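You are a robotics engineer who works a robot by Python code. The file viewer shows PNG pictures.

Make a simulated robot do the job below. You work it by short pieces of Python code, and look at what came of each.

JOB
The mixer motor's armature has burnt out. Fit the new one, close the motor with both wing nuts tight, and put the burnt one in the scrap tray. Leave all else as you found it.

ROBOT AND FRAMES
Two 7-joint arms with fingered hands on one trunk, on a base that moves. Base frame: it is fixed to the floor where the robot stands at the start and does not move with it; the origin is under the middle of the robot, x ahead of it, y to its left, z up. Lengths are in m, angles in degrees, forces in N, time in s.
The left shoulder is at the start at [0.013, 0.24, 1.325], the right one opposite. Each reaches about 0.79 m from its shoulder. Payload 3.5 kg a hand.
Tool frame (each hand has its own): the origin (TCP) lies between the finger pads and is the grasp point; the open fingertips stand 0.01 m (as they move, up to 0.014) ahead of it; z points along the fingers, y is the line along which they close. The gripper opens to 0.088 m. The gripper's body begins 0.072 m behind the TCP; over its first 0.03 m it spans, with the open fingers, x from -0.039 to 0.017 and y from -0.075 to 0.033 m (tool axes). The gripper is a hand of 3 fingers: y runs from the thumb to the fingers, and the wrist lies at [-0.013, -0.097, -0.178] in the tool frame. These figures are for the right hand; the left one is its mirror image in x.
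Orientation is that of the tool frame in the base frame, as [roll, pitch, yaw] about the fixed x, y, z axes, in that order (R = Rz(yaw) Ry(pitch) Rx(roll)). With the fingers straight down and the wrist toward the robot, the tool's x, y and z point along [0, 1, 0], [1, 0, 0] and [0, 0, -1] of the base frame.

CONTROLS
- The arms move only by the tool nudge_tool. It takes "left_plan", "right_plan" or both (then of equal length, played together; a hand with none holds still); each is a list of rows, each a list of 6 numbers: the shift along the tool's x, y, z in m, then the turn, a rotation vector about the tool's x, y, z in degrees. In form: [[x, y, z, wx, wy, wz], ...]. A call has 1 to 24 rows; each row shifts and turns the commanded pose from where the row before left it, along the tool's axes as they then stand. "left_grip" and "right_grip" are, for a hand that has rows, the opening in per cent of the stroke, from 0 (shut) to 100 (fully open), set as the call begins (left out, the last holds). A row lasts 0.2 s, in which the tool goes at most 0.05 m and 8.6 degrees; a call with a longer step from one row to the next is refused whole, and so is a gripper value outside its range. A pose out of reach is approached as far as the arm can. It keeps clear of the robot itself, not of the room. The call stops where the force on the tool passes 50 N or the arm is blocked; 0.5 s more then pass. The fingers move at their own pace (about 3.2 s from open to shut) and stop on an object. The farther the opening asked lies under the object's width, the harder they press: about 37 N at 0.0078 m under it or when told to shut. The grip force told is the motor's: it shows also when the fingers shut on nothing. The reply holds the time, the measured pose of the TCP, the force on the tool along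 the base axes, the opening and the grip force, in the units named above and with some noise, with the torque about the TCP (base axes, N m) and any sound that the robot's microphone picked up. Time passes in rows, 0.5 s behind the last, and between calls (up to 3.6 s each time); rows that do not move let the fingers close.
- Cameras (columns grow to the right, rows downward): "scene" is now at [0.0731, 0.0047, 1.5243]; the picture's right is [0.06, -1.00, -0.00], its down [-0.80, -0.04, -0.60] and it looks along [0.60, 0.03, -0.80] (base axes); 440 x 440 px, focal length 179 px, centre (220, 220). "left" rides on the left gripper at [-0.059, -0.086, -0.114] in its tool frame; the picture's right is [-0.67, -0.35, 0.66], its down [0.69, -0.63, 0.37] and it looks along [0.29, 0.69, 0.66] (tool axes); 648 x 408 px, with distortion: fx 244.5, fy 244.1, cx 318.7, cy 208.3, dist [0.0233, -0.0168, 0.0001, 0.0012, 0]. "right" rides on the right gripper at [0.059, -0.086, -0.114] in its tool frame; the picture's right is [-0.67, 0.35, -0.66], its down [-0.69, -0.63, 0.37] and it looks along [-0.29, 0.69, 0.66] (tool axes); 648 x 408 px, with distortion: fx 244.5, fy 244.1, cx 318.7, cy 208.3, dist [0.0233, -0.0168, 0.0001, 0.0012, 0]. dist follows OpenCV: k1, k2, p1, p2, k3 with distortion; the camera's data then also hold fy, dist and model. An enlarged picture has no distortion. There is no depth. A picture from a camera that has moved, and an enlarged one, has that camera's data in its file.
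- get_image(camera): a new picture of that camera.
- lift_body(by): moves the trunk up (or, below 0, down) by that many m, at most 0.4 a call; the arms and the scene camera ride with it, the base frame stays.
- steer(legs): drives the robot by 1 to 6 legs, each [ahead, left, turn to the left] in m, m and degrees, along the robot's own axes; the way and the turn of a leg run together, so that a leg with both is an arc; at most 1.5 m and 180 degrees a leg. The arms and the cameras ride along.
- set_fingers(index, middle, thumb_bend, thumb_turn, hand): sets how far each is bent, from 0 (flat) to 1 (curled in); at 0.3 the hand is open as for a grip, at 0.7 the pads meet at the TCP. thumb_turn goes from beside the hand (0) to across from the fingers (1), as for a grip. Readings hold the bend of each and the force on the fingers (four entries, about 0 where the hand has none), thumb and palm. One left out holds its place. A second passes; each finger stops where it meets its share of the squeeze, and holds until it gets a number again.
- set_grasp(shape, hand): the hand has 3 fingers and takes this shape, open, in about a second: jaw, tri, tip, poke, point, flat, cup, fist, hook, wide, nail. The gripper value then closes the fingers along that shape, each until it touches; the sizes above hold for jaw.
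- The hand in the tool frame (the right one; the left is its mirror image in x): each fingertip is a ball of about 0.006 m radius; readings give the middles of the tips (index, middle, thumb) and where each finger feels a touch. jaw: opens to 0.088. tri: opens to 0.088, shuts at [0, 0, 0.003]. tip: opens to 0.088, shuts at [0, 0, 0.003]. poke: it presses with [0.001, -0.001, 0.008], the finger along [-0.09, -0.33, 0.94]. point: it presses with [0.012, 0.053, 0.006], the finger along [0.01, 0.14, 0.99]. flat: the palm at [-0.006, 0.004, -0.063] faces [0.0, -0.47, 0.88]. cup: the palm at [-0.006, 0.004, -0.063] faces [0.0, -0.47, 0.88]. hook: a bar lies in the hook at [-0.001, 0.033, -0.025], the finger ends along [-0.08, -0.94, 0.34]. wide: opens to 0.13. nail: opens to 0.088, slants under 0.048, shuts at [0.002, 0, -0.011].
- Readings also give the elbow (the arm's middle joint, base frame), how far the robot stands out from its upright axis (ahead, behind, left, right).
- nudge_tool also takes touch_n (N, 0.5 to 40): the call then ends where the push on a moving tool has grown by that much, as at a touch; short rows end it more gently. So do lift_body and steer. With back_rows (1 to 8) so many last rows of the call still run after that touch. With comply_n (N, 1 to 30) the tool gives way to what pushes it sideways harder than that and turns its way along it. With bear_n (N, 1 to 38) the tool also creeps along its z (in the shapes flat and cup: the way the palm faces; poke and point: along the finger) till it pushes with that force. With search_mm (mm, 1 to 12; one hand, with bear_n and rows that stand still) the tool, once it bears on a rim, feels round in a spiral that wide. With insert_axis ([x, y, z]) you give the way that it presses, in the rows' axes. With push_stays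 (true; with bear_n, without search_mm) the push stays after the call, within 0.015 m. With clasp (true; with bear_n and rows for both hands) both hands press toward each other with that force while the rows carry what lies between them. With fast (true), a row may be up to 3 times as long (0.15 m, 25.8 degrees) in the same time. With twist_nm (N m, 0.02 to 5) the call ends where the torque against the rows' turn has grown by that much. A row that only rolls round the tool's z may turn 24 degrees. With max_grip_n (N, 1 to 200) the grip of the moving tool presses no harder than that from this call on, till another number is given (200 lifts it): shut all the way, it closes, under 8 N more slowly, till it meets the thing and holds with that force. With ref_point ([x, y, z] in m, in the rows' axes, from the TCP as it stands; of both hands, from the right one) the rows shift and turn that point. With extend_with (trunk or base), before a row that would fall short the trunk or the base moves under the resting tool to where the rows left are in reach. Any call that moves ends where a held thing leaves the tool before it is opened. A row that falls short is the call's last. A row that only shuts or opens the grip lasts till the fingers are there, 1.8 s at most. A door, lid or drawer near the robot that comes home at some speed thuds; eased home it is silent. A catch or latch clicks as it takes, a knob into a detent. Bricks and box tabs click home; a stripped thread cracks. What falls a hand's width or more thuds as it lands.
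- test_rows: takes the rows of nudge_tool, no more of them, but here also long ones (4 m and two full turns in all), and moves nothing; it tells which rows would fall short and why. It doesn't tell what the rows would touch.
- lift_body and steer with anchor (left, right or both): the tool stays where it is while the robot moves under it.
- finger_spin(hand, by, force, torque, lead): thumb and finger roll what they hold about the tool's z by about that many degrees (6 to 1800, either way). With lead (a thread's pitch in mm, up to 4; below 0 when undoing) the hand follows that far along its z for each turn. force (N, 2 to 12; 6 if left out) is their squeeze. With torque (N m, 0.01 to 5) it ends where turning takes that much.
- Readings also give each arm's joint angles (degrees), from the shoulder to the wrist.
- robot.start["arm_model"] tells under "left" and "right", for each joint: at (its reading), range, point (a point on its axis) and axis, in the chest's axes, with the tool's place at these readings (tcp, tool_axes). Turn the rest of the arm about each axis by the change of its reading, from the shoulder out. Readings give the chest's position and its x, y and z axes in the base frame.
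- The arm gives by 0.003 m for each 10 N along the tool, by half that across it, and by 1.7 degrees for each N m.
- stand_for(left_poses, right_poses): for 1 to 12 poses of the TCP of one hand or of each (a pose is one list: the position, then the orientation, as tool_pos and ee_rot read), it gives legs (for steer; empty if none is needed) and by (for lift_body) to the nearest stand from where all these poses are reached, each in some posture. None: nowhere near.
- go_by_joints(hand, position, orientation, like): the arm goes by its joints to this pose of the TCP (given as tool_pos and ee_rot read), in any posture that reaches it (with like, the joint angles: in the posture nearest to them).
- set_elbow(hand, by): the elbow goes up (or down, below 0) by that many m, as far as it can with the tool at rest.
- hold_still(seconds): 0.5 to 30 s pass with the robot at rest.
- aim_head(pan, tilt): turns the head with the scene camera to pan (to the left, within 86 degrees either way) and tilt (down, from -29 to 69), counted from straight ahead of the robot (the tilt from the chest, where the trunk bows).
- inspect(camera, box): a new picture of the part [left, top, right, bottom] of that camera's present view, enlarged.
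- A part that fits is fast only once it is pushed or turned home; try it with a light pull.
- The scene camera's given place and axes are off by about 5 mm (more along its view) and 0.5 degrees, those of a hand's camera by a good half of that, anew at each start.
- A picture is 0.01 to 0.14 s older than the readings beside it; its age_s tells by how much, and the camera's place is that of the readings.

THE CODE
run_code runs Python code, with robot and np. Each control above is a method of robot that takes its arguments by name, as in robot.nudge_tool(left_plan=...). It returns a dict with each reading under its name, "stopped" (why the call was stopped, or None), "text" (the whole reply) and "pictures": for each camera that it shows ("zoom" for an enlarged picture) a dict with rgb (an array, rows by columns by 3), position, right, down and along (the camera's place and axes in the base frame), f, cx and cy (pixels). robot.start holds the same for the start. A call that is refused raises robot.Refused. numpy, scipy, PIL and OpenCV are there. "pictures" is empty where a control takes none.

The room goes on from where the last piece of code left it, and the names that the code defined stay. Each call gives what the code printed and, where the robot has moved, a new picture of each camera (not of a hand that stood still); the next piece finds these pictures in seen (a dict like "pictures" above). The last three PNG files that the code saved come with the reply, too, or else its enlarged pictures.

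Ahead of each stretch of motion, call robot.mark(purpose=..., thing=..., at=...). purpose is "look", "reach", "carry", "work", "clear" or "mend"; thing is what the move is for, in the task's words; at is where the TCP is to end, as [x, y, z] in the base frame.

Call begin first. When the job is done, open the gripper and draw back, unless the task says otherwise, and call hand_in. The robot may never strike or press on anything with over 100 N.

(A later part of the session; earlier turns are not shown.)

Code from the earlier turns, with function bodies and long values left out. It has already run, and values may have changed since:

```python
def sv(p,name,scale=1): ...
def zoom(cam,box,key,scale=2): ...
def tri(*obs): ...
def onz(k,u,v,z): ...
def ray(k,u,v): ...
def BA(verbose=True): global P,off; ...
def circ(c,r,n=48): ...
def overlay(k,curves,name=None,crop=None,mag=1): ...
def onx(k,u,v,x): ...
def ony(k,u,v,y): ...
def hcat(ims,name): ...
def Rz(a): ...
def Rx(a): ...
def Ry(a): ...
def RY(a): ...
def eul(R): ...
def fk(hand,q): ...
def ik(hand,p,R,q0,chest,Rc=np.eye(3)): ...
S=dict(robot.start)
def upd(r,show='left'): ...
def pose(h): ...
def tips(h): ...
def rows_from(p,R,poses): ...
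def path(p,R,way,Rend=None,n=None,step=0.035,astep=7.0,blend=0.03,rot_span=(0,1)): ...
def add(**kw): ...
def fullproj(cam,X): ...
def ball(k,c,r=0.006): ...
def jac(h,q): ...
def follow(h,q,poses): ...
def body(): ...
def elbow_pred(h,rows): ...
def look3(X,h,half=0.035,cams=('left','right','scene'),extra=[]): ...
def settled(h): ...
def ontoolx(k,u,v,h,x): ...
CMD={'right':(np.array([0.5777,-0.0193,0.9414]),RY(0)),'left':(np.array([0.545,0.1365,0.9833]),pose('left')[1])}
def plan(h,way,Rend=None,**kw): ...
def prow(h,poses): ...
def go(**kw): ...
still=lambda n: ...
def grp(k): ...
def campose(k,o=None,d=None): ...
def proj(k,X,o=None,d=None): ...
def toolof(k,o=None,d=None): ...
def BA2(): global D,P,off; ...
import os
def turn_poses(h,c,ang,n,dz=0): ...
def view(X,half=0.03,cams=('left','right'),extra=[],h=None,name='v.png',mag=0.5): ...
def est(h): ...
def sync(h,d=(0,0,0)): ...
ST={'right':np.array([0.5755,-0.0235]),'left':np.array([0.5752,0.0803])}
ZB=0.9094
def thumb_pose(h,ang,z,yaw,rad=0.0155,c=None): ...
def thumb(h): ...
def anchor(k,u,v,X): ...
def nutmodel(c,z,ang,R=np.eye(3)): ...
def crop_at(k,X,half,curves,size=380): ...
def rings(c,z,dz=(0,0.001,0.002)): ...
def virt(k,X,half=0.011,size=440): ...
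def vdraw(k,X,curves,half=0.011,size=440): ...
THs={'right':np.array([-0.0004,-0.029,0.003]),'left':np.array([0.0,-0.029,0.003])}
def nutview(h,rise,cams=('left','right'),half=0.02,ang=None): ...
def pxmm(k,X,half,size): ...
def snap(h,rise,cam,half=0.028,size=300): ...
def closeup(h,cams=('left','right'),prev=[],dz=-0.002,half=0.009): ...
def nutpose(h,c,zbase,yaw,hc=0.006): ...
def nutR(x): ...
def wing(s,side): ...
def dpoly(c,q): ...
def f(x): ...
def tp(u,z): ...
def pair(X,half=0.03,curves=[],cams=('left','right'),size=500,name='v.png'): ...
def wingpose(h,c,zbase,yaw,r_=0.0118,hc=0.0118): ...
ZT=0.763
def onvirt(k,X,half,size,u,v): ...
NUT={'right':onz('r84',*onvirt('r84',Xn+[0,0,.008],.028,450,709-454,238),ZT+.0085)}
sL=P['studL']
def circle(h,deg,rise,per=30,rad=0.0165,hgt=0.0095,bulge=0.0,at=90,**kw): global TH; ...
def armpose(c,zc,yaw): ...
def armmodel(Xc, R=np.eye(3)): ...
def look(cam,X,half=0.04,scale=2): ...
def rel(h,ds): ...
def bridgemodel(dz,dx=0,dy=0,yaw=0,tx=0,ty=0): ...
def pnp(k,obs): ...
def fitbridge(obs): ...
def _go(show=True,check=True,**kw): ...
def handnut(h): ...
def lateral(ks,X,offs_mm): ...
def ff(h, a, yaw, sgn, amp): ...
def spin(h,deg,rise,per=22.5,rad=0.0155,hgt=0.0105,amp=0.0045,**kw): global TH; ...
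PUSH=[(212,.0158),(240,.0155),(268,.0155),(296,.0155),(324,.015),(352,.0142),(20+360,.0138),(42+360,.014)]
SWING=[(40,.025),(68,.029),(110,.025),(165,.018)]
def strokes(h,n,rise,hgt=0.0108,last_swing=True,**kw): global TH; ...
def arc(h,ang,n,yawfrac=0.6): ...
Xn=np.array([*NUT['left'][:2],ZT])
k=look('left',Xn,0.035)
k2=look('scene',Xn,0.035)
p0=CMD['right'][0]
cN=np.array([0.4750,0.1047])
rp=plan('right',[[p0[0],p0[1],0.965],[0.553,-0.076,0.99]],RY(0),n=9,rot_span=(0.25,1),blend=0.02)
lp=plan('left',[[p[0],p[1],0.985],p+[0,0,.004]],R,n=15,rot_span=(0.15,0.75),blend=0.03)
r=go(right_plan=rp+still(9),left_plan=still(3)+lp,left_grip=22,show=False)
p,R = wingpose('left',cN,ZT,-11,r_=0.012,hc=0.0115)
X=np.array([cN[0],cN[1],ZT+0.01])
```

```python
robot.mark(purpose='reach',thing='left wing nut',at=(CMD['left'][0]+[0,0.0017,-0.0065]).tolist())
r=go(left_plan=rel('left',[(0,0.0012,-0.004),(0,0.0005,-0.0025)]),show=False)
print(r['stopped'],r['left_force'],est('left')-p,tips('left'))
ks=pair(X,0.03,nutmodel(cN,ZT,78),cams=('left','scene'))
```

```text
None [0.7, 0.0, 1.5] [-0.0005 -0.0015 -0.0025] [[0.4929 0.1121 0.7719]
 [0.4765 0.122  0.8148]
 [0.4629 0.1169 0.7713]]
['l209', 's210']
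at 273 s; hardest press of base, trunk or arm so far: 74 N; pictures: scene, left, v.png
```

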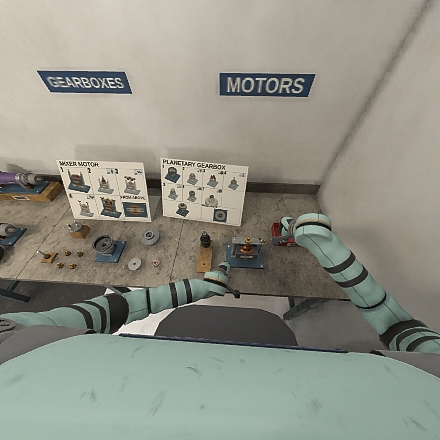

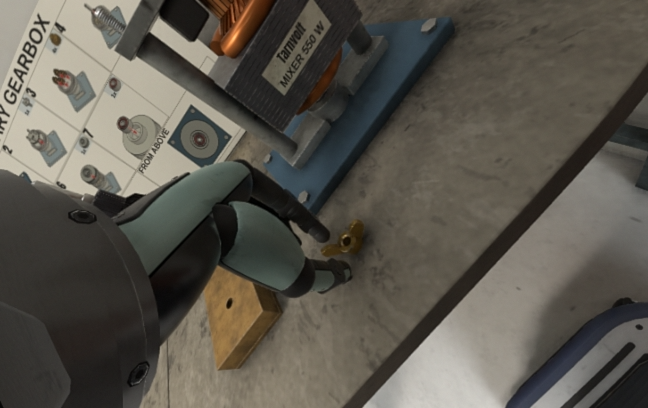

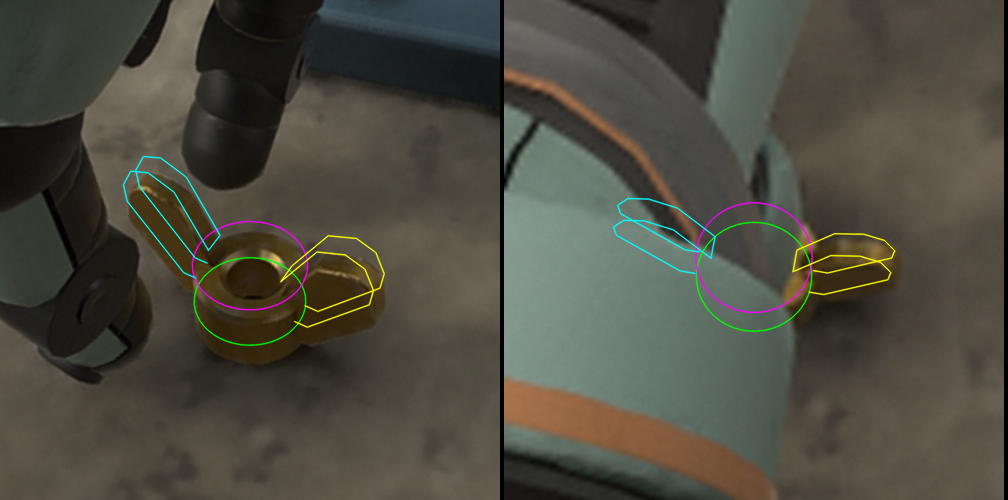

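```python
print(settled('left')[0]-p, pose('left')[0]-p, CMD['left'][0]-p)
tp=tips('left')+settled('left')[0]-pose('left')[0]
print(tp)
ks=pair(X,0.03,nutmodel(cN+np.array([0,0,0][:len(cN)]),ZT-0.002,78)+[np.array([tp[0],tp[2]])],cams=('left','right'))
```

```text
[-0.001  -0.0011 -0.0021] [ 0.     -0.0018 -0.003 ] [-0.      0.0017 -0.0025]
[[0.4919 0.1127 0.7728]
 [0.4755 0.1226 0.8157]
 [0.4618 0.1176 0.7722]]
['l211', 'r212']
at 273 s; hardest press of base, trunk or arm so far: 74 N; pictures: v.png
```

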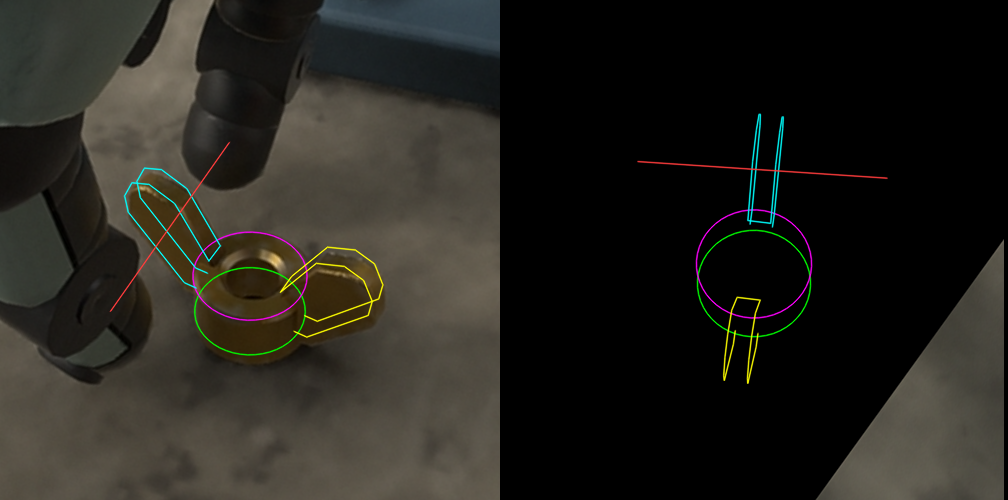

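```python
r=go(left_plan=still(5),left_grip=0,max_grip_n=3,show=False)
print(r['stopped'],r['left_force'],[ (k,v) for k,v in r.items() if k.startswith('left_') and ('grip' in k or 'open' in k or 'finger' in k or 'touch' in k)])
ks=pair(X,0.03,nutmodel(cN,ZT-0.002,78),cams=('left','scene'))
```

```text
None [0.3, 0.2, 1.0] [('left_opening', 0.0), ('left_grip_force', 3.4), ('left_finger forces', [4.5, 0.0, 0.0, 0.0, 4.4, 0.0]), ('left_fingertips', [[-0.0015, 0.0058, 0.0041], [0.0073, -0.0032, -0.0432], [0.0001, -0.0054, 0.0032]]), ('left_touch', [[-0.0002, 0.0032, 0.0037], None, [0.0004, -0.0013, 0.0025]])]
['l213', 's214']
at 275 s; hardest press of base, trunk or arm so far: 74 N; pictures: scene, left, v.png
```

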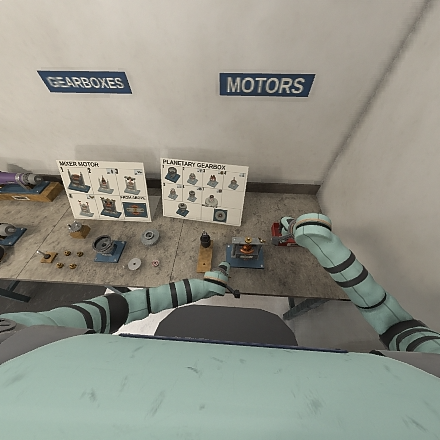

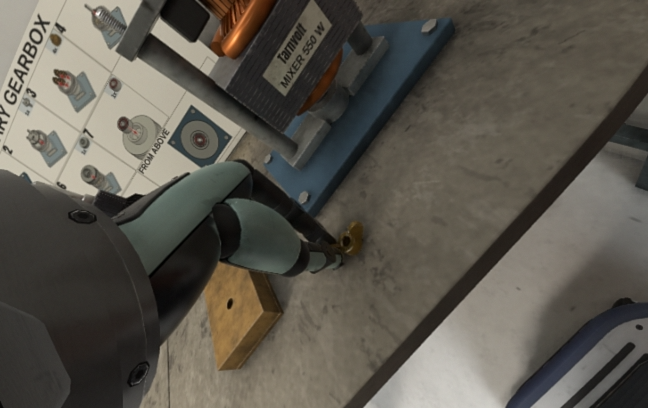

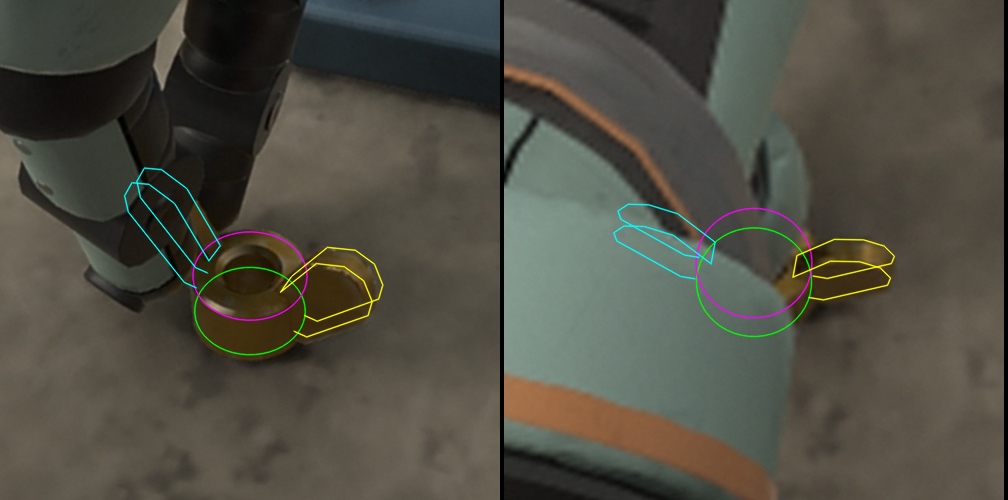

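```python
ps_,Rs_=settled('left'); HUB=CMD['left'][1].T@(np.array([cN[0],cN[1],ZT-0.0025])-ps_); print('hub in tool',HUB)
R1=RY(-2); tgt=np.array([*ST['left'],sL[2]+0.006])-R1@HUB
sync('left'); p0=CMD['left'][0]
robot.mark(purpose='carry',thing='left wing nut',at=tgt.tolist())
rows=plan('left',[p0+[0,0,0.03],np.array([0.505,0.108,0.93]),tgt+[-0.02,0.003,0.012],tgt],R1,step=0.025)
print(len(rows))
r=go(left_plan=rows,show=False)
print(r['stopped'],r['left_force'],r['left_finger forces'],est('left')-tgt)
Xn=settled('left')[0]+CMD['left'][1]@HUB
ks=pair(np.array([*ST['left'],sL[2]+0.006]),0.025,nutmodel(Xn,Xn[2],88)+[circ(sL,0.002)])
```

```text
hub in tool [-0.0107 -0.0004  0.0159]
13
None [-0.4, -0.3, 1.0] [4.4, 0.1, 0.1, 0.1, 4.3, 0.0] [ 0.001  -0.0009 -0.0011]
['l215', 'r216']
at 278 s; hardest press of base, trunk or arm so far: 74 N; pictures: scene, left, v.png
```

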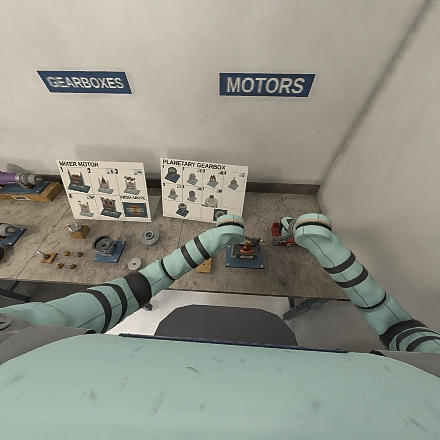

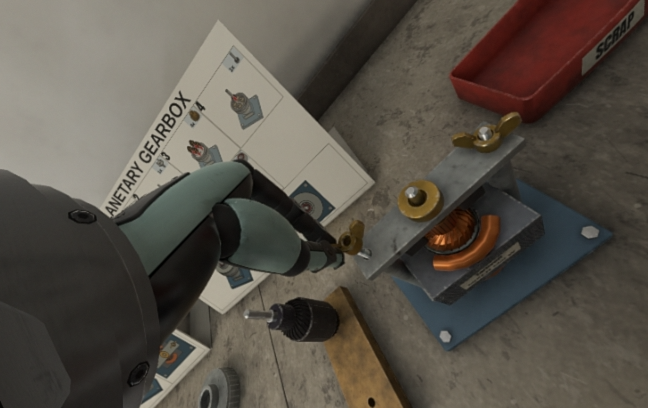

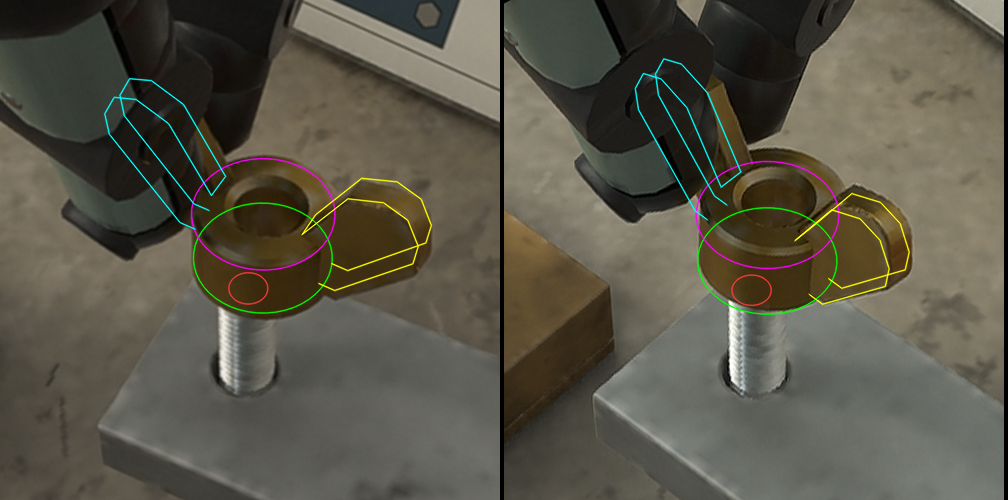

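```python
print(Xn-sL, settled('left')[0]-pose('left')[0], est('left')-CMD['left'][0])
ks=pair(np.array([*ST['left'],sL[2]]),0.02,nutmodel(Xn,Xn[2],88)[:2]+[circ(sL,0.002),circ([sL[0],sL[1],ZB],0.0038)],cams=('left','right','scene'),size=450)
```

```text
[ 0.0012 -0.001   0.0042] [-0.0002 -0.0001 -0.0015] [ 0.001  -0.0009 -0.0011]
['l217', 'r218', 's219']
at 278 s; hardest press of base, trunk or arm so far: 74 N; pictures: v.png
```

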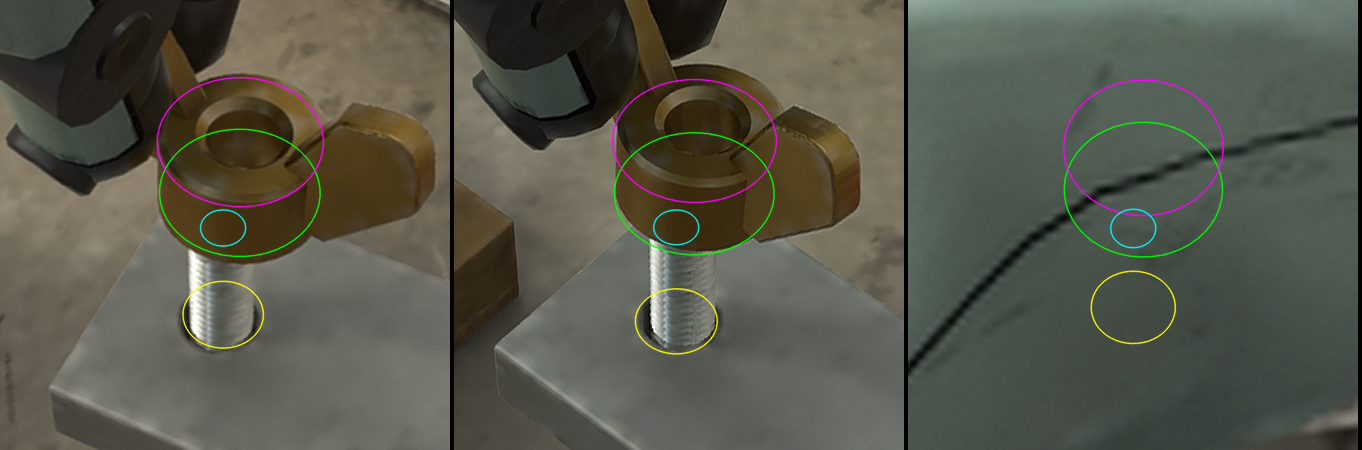

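```python
r=go(left_plan=rel('left',[(-0.0005,0.0013,-0.0008),(-0.0002,0.0002,-0.0022)]),show=False)
print(r['stopped'],r['left_force'],r['left_finger forces'],est('left')-CMD['left'][0])
Xn=settled('left')[0]+CMD['left'][1]@HUB; print(Xn-sL)
ks=pair(np.array([*ST['left'],sL[2]]),0.02,nutmodel(Xn,Xn[2],88)[:2]+[circ(sL,0.002),circ([sL[0],sL[1],ZB],0.0038)],size=500)
```

```text
None [0.3, 0.4, 0.0] [4.4, 0.0, 0.0, 0.0, 4.3, 0.0] [0.002  0.0003 0.    ]
[0.0015 0.0013 0.0029]
['l220', 'r221']
at 279 s; hardest press of base, trunk or arm so far: 74 N; pictures: scene, left, v.png
```

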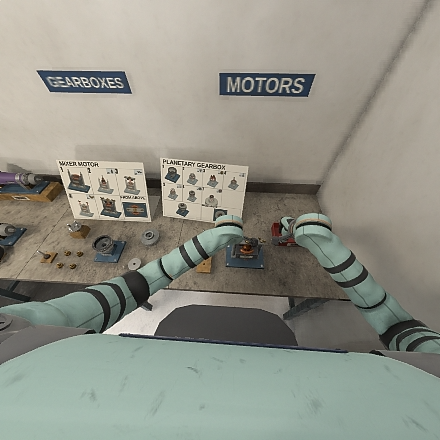

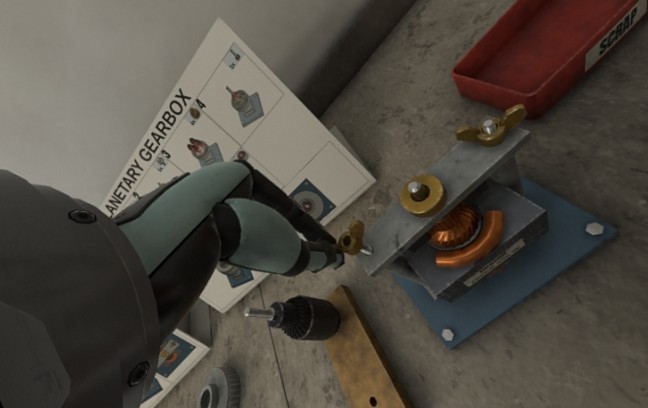

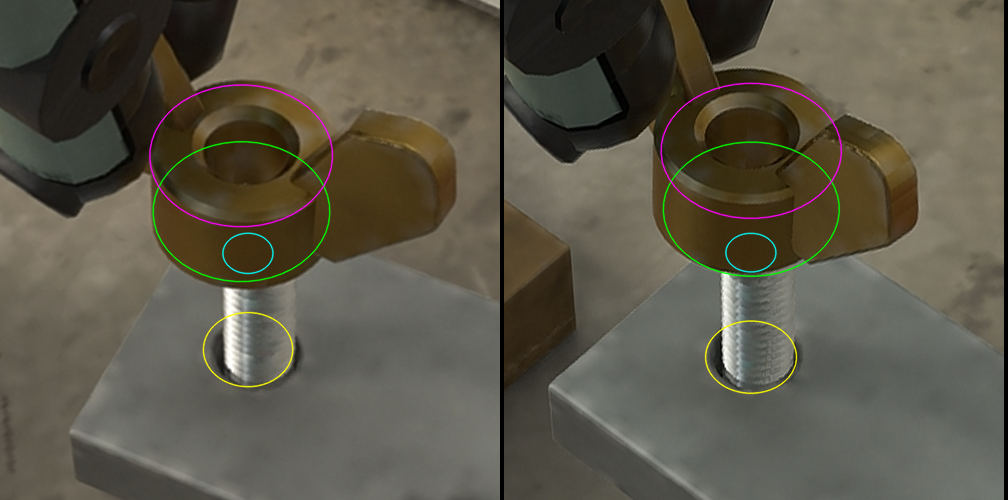

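```python
r=go(left_plan=rel('left',[(-0.0007,-0.0009,-0.0015),(-0.0001,-0.0001,-0.0025)]),show=False)
print(r['stopped'],r['left_force'],r['left_finger forces'],est('left')-CMD['left'][0])
Xn=settled('left')[0]+CMD['left'][1]@HUB; print(Xn-sL)
ks=pair(np.array([*ST['left'],sL[2]]),0.02,nutmodel(Xn,Xn[2],88)[:2]+[circ(sL,0.002),circ([sL[0],sL[1],ZB],0.0038)],size=500)
```

```text
None [-1.2, 0.4, 0.9] [4.4, 0.1, 0.0, 0.0, 4.4, 0.0] [ 0.0004  0.0002 -0.0001]
[-0.0011  0.0011 -0.0002]
['l222', 'r223']
at 280 s; hardest press of base, trunk or arm so far: 74 N; pictures: scene, left, v.png
```

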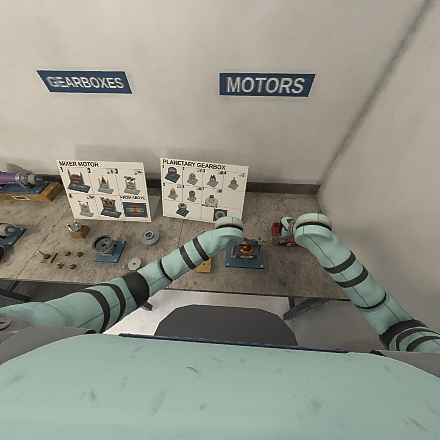

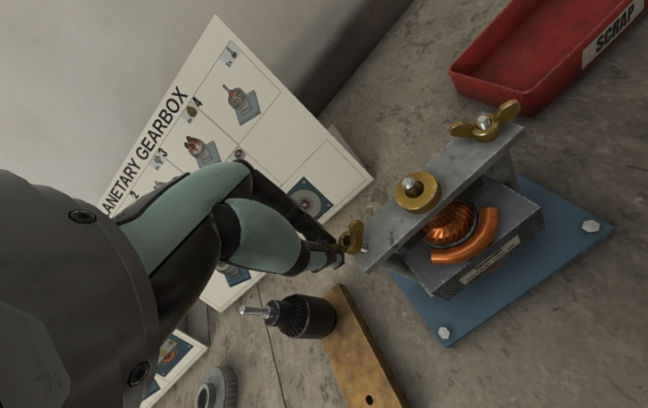

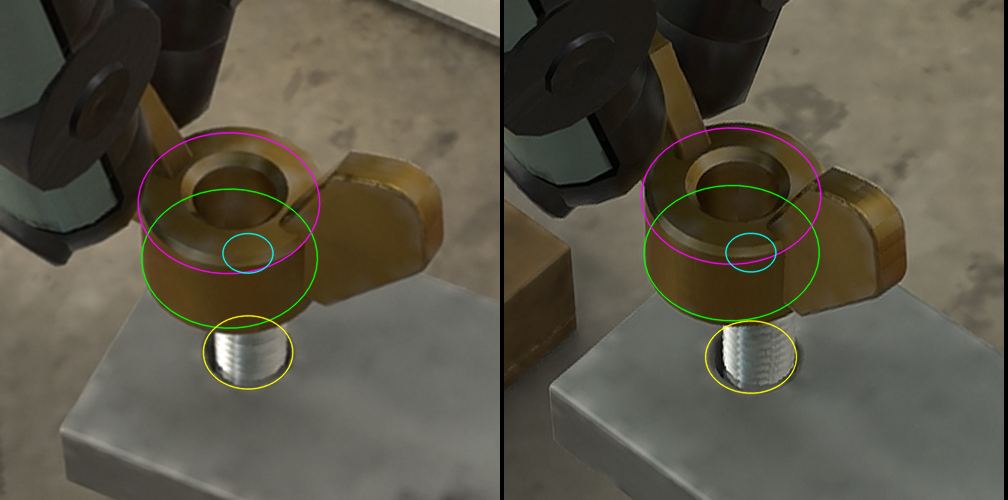

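```python
r=go(left_plan=rel('left',[(0.0009,-0.0010,-0.0002),(0.0001,-0.0001,-0.002)]),show=False)
print(r['stopped'],r['left_force'],r['left_finger forces'],est('left')-CMD['left'][0])
Xn=settled('left')[0]+CMD['left'][1]@HUB; print(Xn-sL)
ks=pair(np.array([*ST['left'],sL[2]]),0.02,nutmodel(Xn,Xn[2],88)[:2]+[circ(sL,0.002),circ([sL[0],sL[1],ZB],0.0038)],size=500)
```

```text
None [-0.1, 0.6, 0.3] [4.5, 0.1, 0.0, 0.0, 4.6, 0.0] [-0.0012  0.0025  0.0013]
[-0.0013  0.0019 -0.0005]
['l224', 'r225']
at 280 s; hardest press of base, trunk or arm so far: 74 N; pictures: scene, v.png
```

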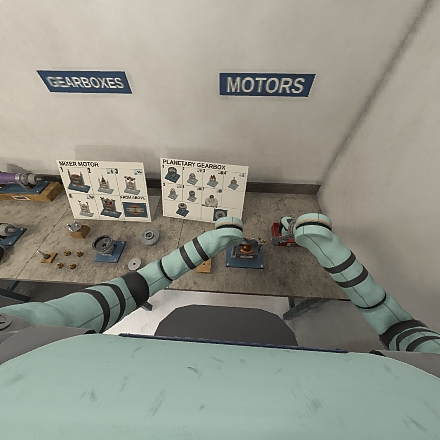

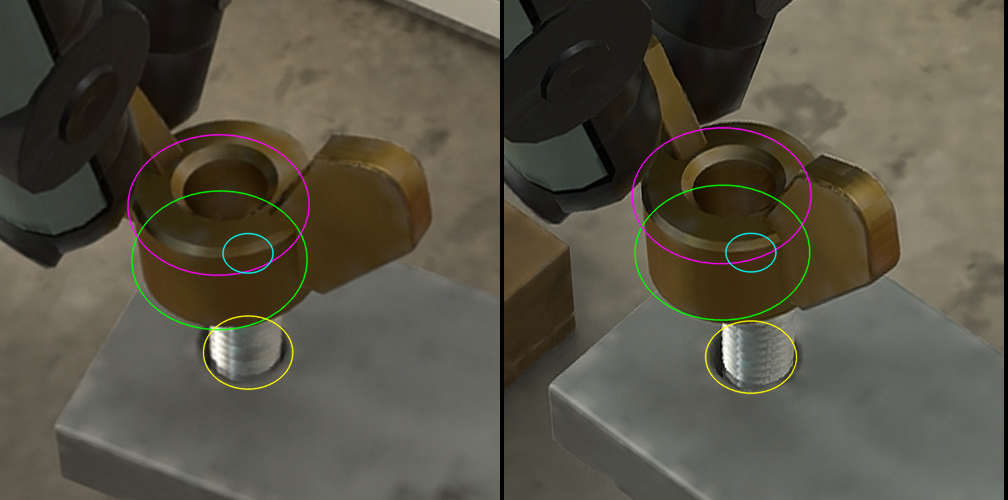

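```python
r=go(left_plan=rel('left',[(0.0010,-0.0020,0.0005)]),show=False)
print(r['stopped'],r['left_force'],r['left_finger forces'],est('left')-CMD['left'][0])
Xn=settled('left')[0]+CMD['left'][1]@HUB; print(Xn-sL)
ks=pair(np.array([*ST['left'],sL[2]]),0.02,nutmodel(Xn,Xn[2],88)[:2]+[circ(sL,0.002),circ([sL[0],sL[1],ZB],0.0038)],size=500)
```

```text
None [-0.8, 1.4, 1.5] [4.5, 0.2, 0.0, 0.0, 4.6, 0.0] [0.0005 0.002  0.0008]
[ 0.0019 -0.0003 -0.0023]
['l226', 'r227']
at 281 s; hardest press of base, trunk or arm so far: 74 N; pictures: scene, v.png
```

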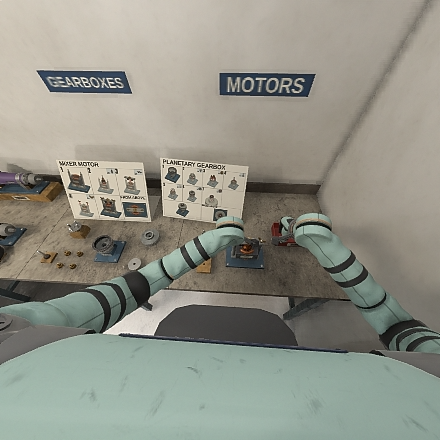

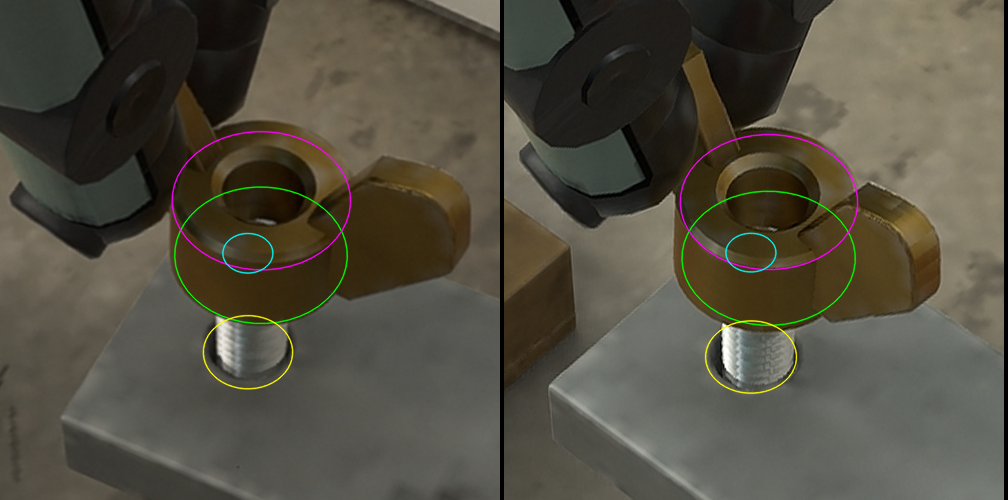

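```python
r=go(left_plan=rel('left',[(-0.0004,0.0005,-0.0023),(-0.0002,0.0003,-0.0023),(0,0.0002,-0.0022)]),show=False)
print(r['stopped'],r['left_force'],r['left_finger forces'],est('left')-CMD['left'][0],[l for l in r['text'].split('\n') if 'sound' in l.lower()])
Xn=settled('left')[0]+CMD['left'][1]@HUB; print(Xn-sL, Xn[2]-ZB)
ks=pair(np.array([*ST['left'],sL[2]]),0.02,nutmodel(Xn,Xn[2],88)[:2]+[circ(sL,0.002),circ([sL[0],sL[1],ZB],0.0038)],size=500)
```

```text
None [0.1, -0.1, 0.0] [4.6, 0.0, 0.0, 0.0, 4.5, 0.1] [0.0003 0.0021 0.0006] []
[ 0.0005  0.0013 -0.0089] 0.004824126452112387
['l228', 'r229']
at 282 s; hardest press of base, trunk or arm so far: 74 N; pictures: scene, left, v.png
```

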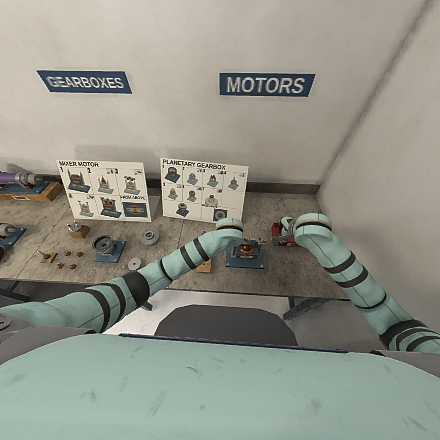

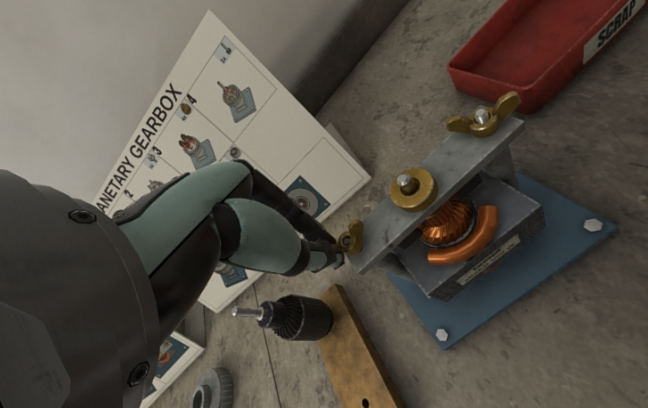

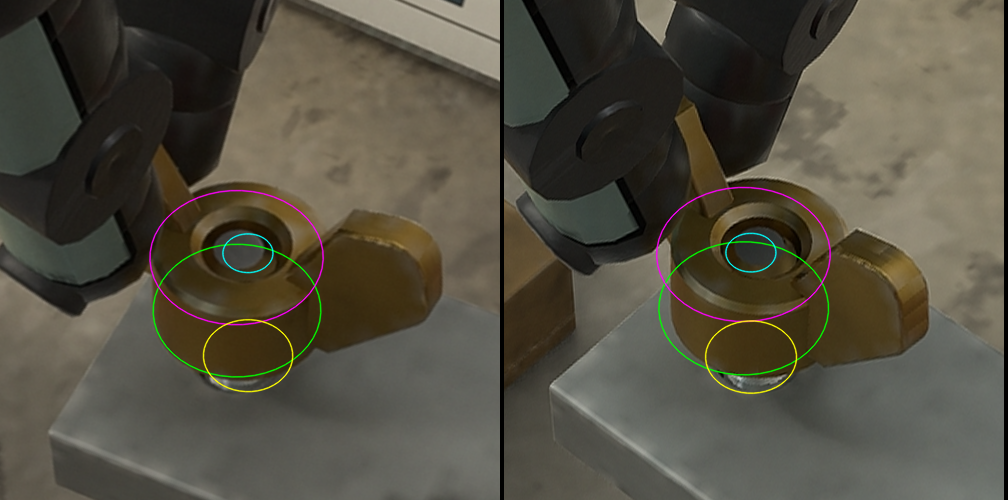

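```python
p_,R_=CMD['left']; cc=p_+R_@HUB
ps=turn_poses('left',(cc[:2]+np.array(ST['left']))/2,-45,6)
ps=[(q+[0,0,-0.0012*min(1,(i+1)/2)],Q) for i,(q,Q) in enumerate(ps)]
robot.mark(purpose='work',thing='left wing nut',at=ps[-1][0].tolist())
r=go(left_plan=prow('left',ps),show=False)
print(r['stopped'],r['left_force'],r['left_finger forces'],est('left')-CMD['left'][0],r.get('sound'))
Xn=settled('left')[0]+CMD['left'][1]@HUB; print(Xn-sL, Xn[2]-ZB)
ks=nutview('left',0.004,ang=43)
```

```text
None [-1.9, 1.6, -2.2] [2.8, 0.1, 0.0, 0.1, 5.2, 0.0] [0.0019 0.0037 0.0012] None
[ 0.0021  0.0029 -0.0096] 0.004148326450711393
['l230', 'r231']
at 283 s; hardest press of base, trunk or arm so far: 74 N; pictures: scene, left, v.png
```

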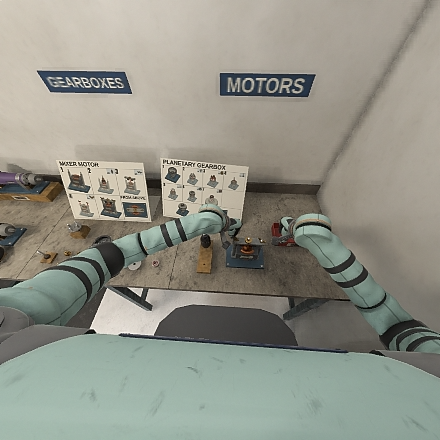

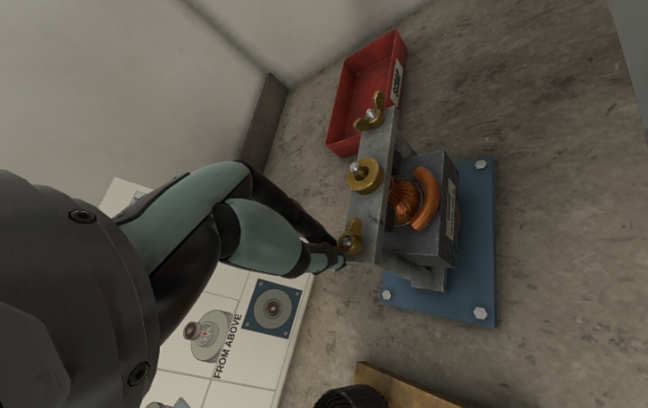

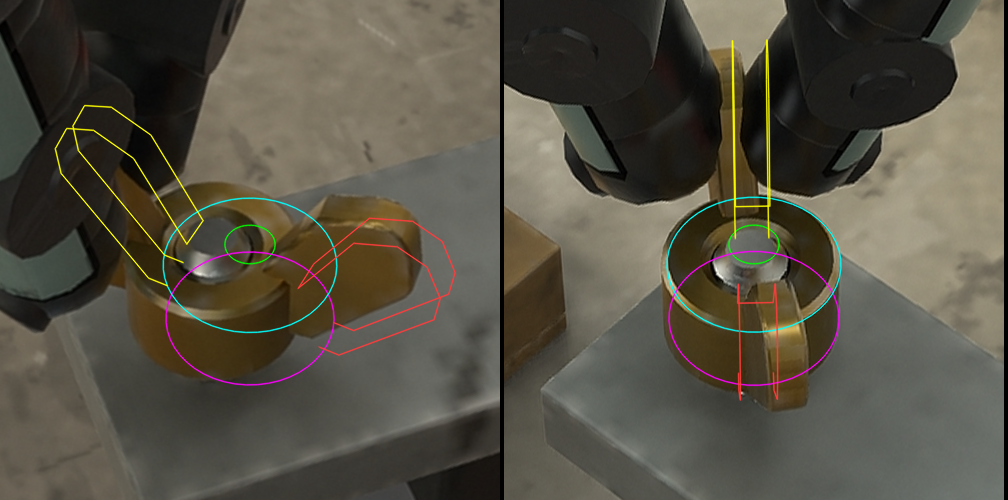

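```python
for i in range(3):
    s_,Rs=settled('left'); print((s_-CMD['left'][0])*1000, eul(Rs), eul(CMD['left'][1]))
print((pose('left')[0]-CMD['left'][0])*1000, eul(pose('left')[1]), S['left_fingertips'])
print(CMD['left'][0]+CMD['left'][1]@HUB-sL)
ks=nutview('left',0.004,ang=51)
```

```text
[2.3855 4.1906 1.1401] [-179.9732   -0.2035   43.568 ] [180.   0.  43.]
[2.3855 4.1906 1.1401] [-179.9732   -0.2035   43.568 ] [180.   0.  43.]
[2.3855 4.1906 1.1401] [-179.9732   -0.2035   43.568 ] [180.   0.  43.]
[1.3286 3.2691 1.1723] [179.9  -0.2  43.6] [[-0.001, 0.005, 0.0038], [0.0073, -0.0032, -0.0432], [0.0004, -0.007, 0.0035]]
[-0.0003 -0.0013 -0.0107]
['l232', 'r233']
at 283 s; hardest press of base, trunk or arm so far: 74 N; pictures: v.png
```

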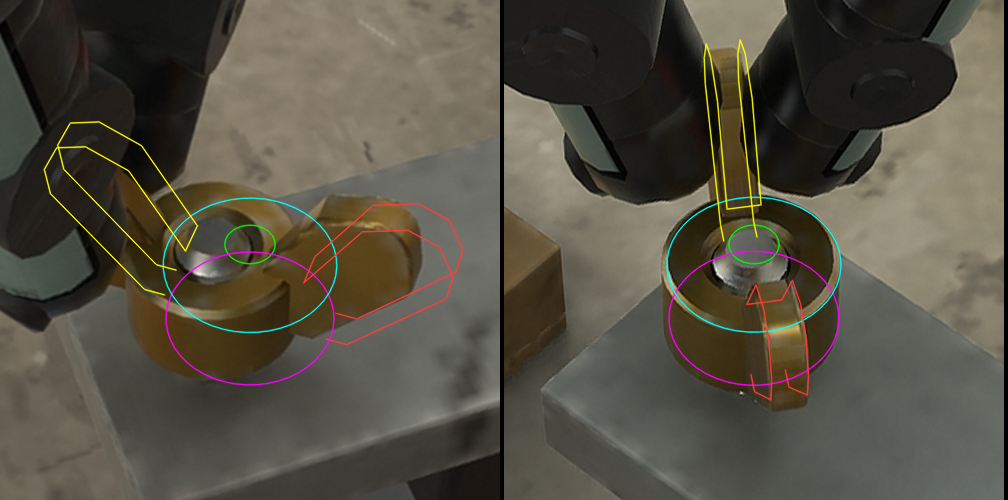

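```python
THs['left']=np.array([0.0003,-0.028,0.0026]); TH=THs['left']
YL=-32
q,Q=thumb_pose('left',YL+165,ZB+0.0039+0.0108,YL,0.016)
robot.mark(purpose='work',thing='left wing nut',at=q.tolist())
p_,R_=CMD['left']; y0=eul(R_)[2]-90
fr=[0,0.1,0.3,0.55,0.8,1]
r=go(left_plan=prow('left',[(p_+(q-p_)*f,RY(y0+(YL-y0)*f)) for f in fr]),left_grip=47,show=False)
print(r['stopped'],r['left_force'],r['left_finger forces'],r['left_fingertips'],est('left')-CMD['left'][0]); thumb('left')
ks=nutview('left',0.004,ang=51,half=0.025)
```

```text
None [-0.1, -0.3, 0.2] [0.0, 0.0, 0.1, 0.1, 0.1, 0.1] [[-0.0004, 0.0264, 0.0034], [0.0063, -0.0025, -0.0405], [-0.0005, -0.0274, 0.0021]] [0.0004 0.003  0.0005]
  thumb r 17.2 ang 128 height 15.7
['l234', 'r235']
at 286 s; hardest press of base, trunk or arm so far: 74 N; pictures: scene, left, v.png
```

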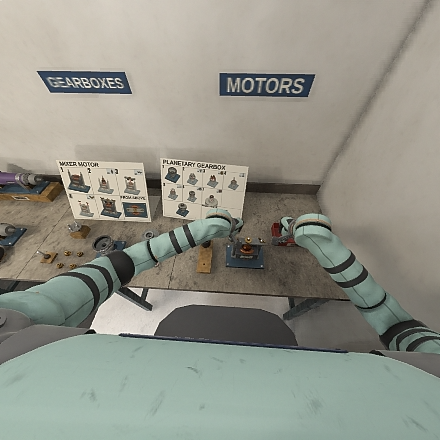

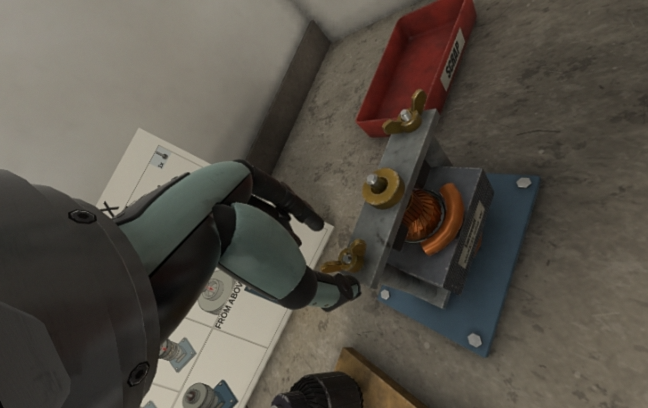

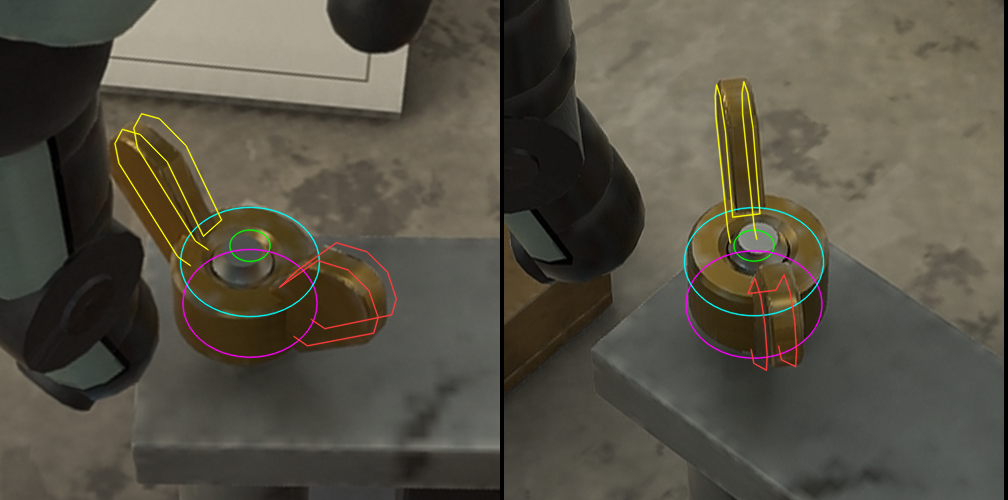

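```python
THs['left']=np.array([-0.0003,-0.0276,0.0024])+RY(YL).T@np.array([0,0.0012,0.0005])
r=strokes('left',1,0.0039)
ks=nutview('left',0.0035,half=0.025)
```

```text
t 289.1 None F [0.3, -0.7, 0.8] thumbF 0.0 [-0.0011, -0.0265, 0.002] err [2.4 2.4 0.9]
  thumb r 15.2 ang 161 height 14.9
['l236', 'r237']
at 289 s; hardest press of base, trunk or arm so far: 74 N; pictures: scene, left, v.png
```

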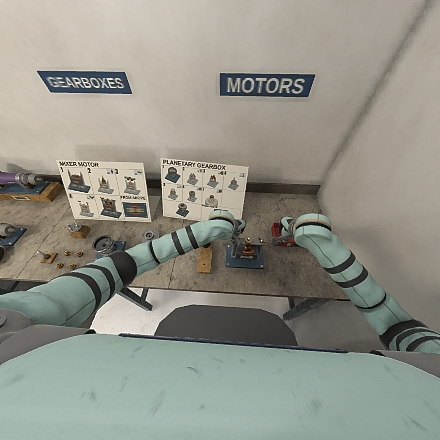

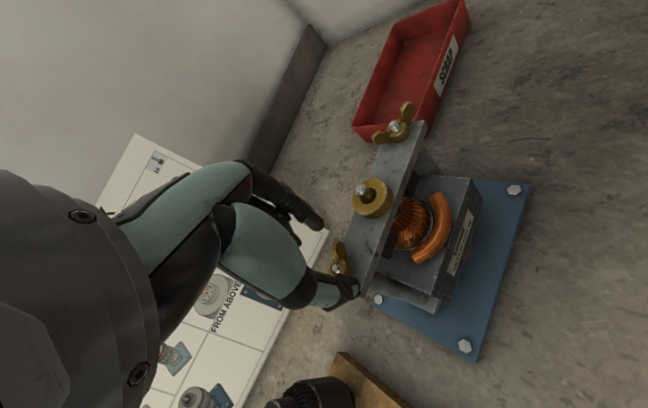

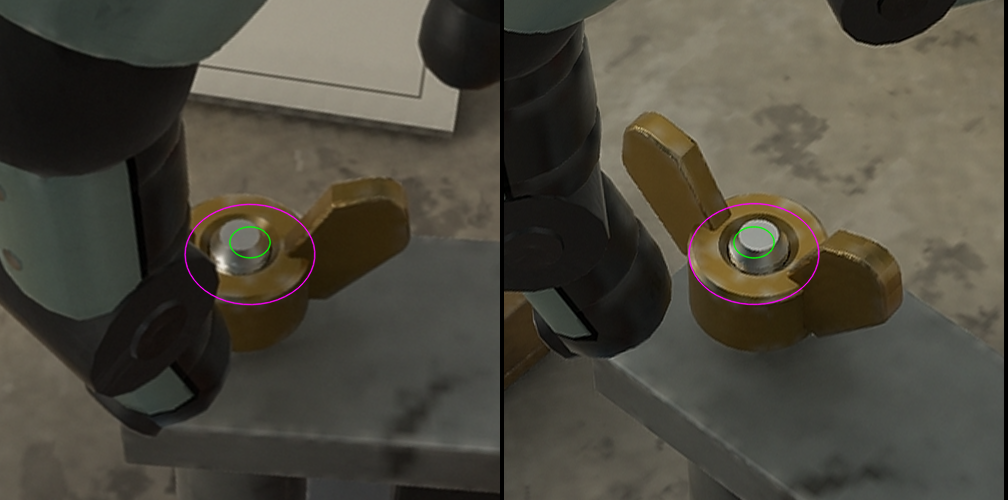

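```python
k0=closeup('left',cams=('right',))
r=strokes('left',2,0.0035)
k1=closeup('left',cams=('right',))
r=strokes('left',2,0.0025)
k2=closeup('left',cams=('right',),prev=k0+k1)
os.rename('v.png','w.png')
ks=nutview('left',0.0015,half=0.025,ang=100)
```

```text
['r238'] [13.3]
t 294.2 None F [0.0, 0.0, -0.4] thumbF 0.0 [-0.0003, -0.0271, 0.0017] err [ 2.4  5.4 -0.7]
  thumb r 17.1 ang 148 height 12.8
['r239'] [13.3]
t 299.5 None F [0.6, 0.2, 0.3] thumbF 0.0 [0.0, -0.0272, 0.0028] err [ 0.3  3.5 -2.4]
  thumb r 18.1 ang 156 height 9.0
['r238', 'r239', 'r240'] [13.3, 13.3, 13.3]
['l241', 'r242']
at 299 s; hardest press of base, trunk or arm so far: 74 N; pictures: scene, left, w.png, v.png
```

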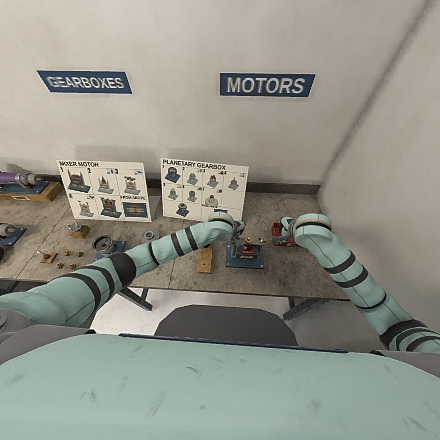

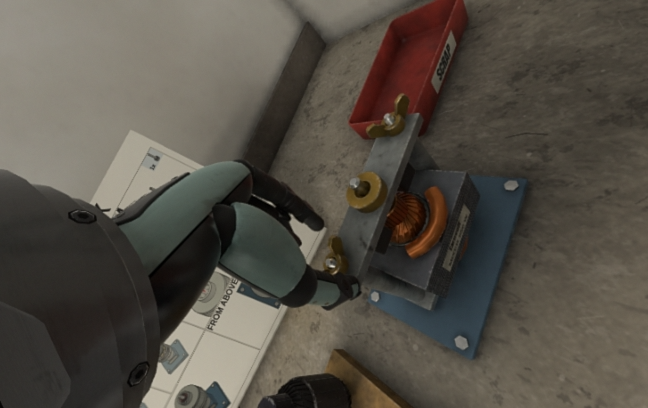

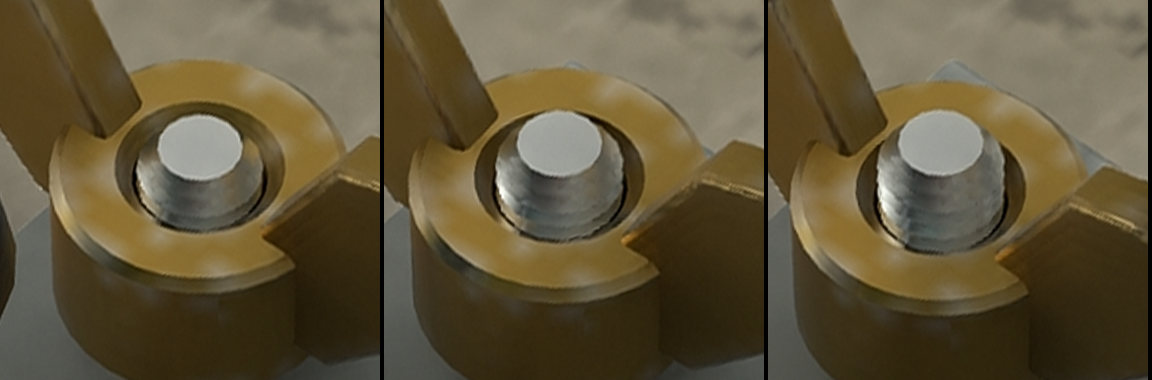

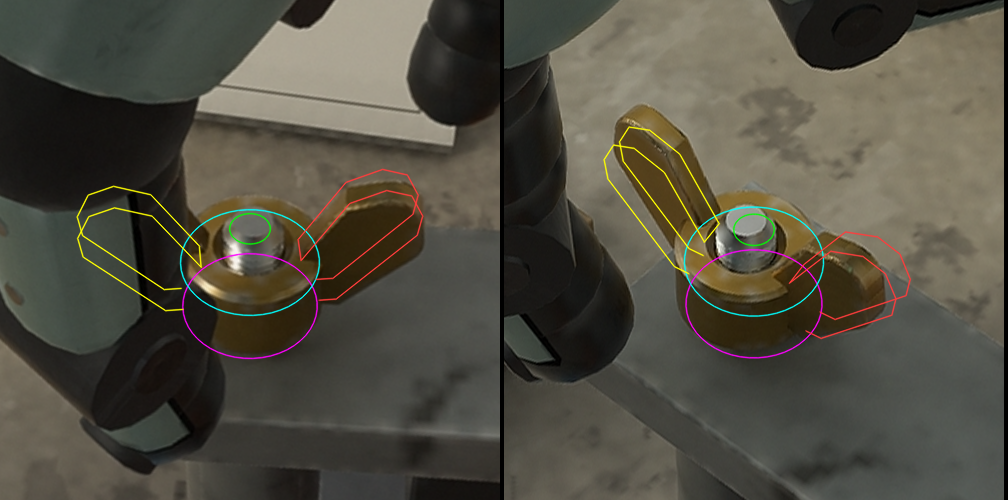

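```python
THs['left']=np.array([-0.0003,-0.0276,0.0024])+RY(YL).T@np.array([0.0005,0.0022,-0.0008])
r=strokes('left',2,0.0015)
k3=closeup('left',cams=('right',),prev=k1+k2)
os.rename('v.png','w.png')
ks=nutview('left',0.0005,half=0.025,ang=90)
```

```text
t 304.7 None F [0.6, 0.7, -0.6] thumbF 0.0 [0.0, -0.0272, 0.0028] err [ 0.6  4.3 -1.8]
  thumb r 18.2 ang 156 height 9.9
['r239', 'r240', 'r243'] [13.3, 13.3, 13.3]
['l244', 'r245']
at 305 s; hardest press of base, trunk or arm so far: 74 N; pictures: scene, w.png, v.png
```

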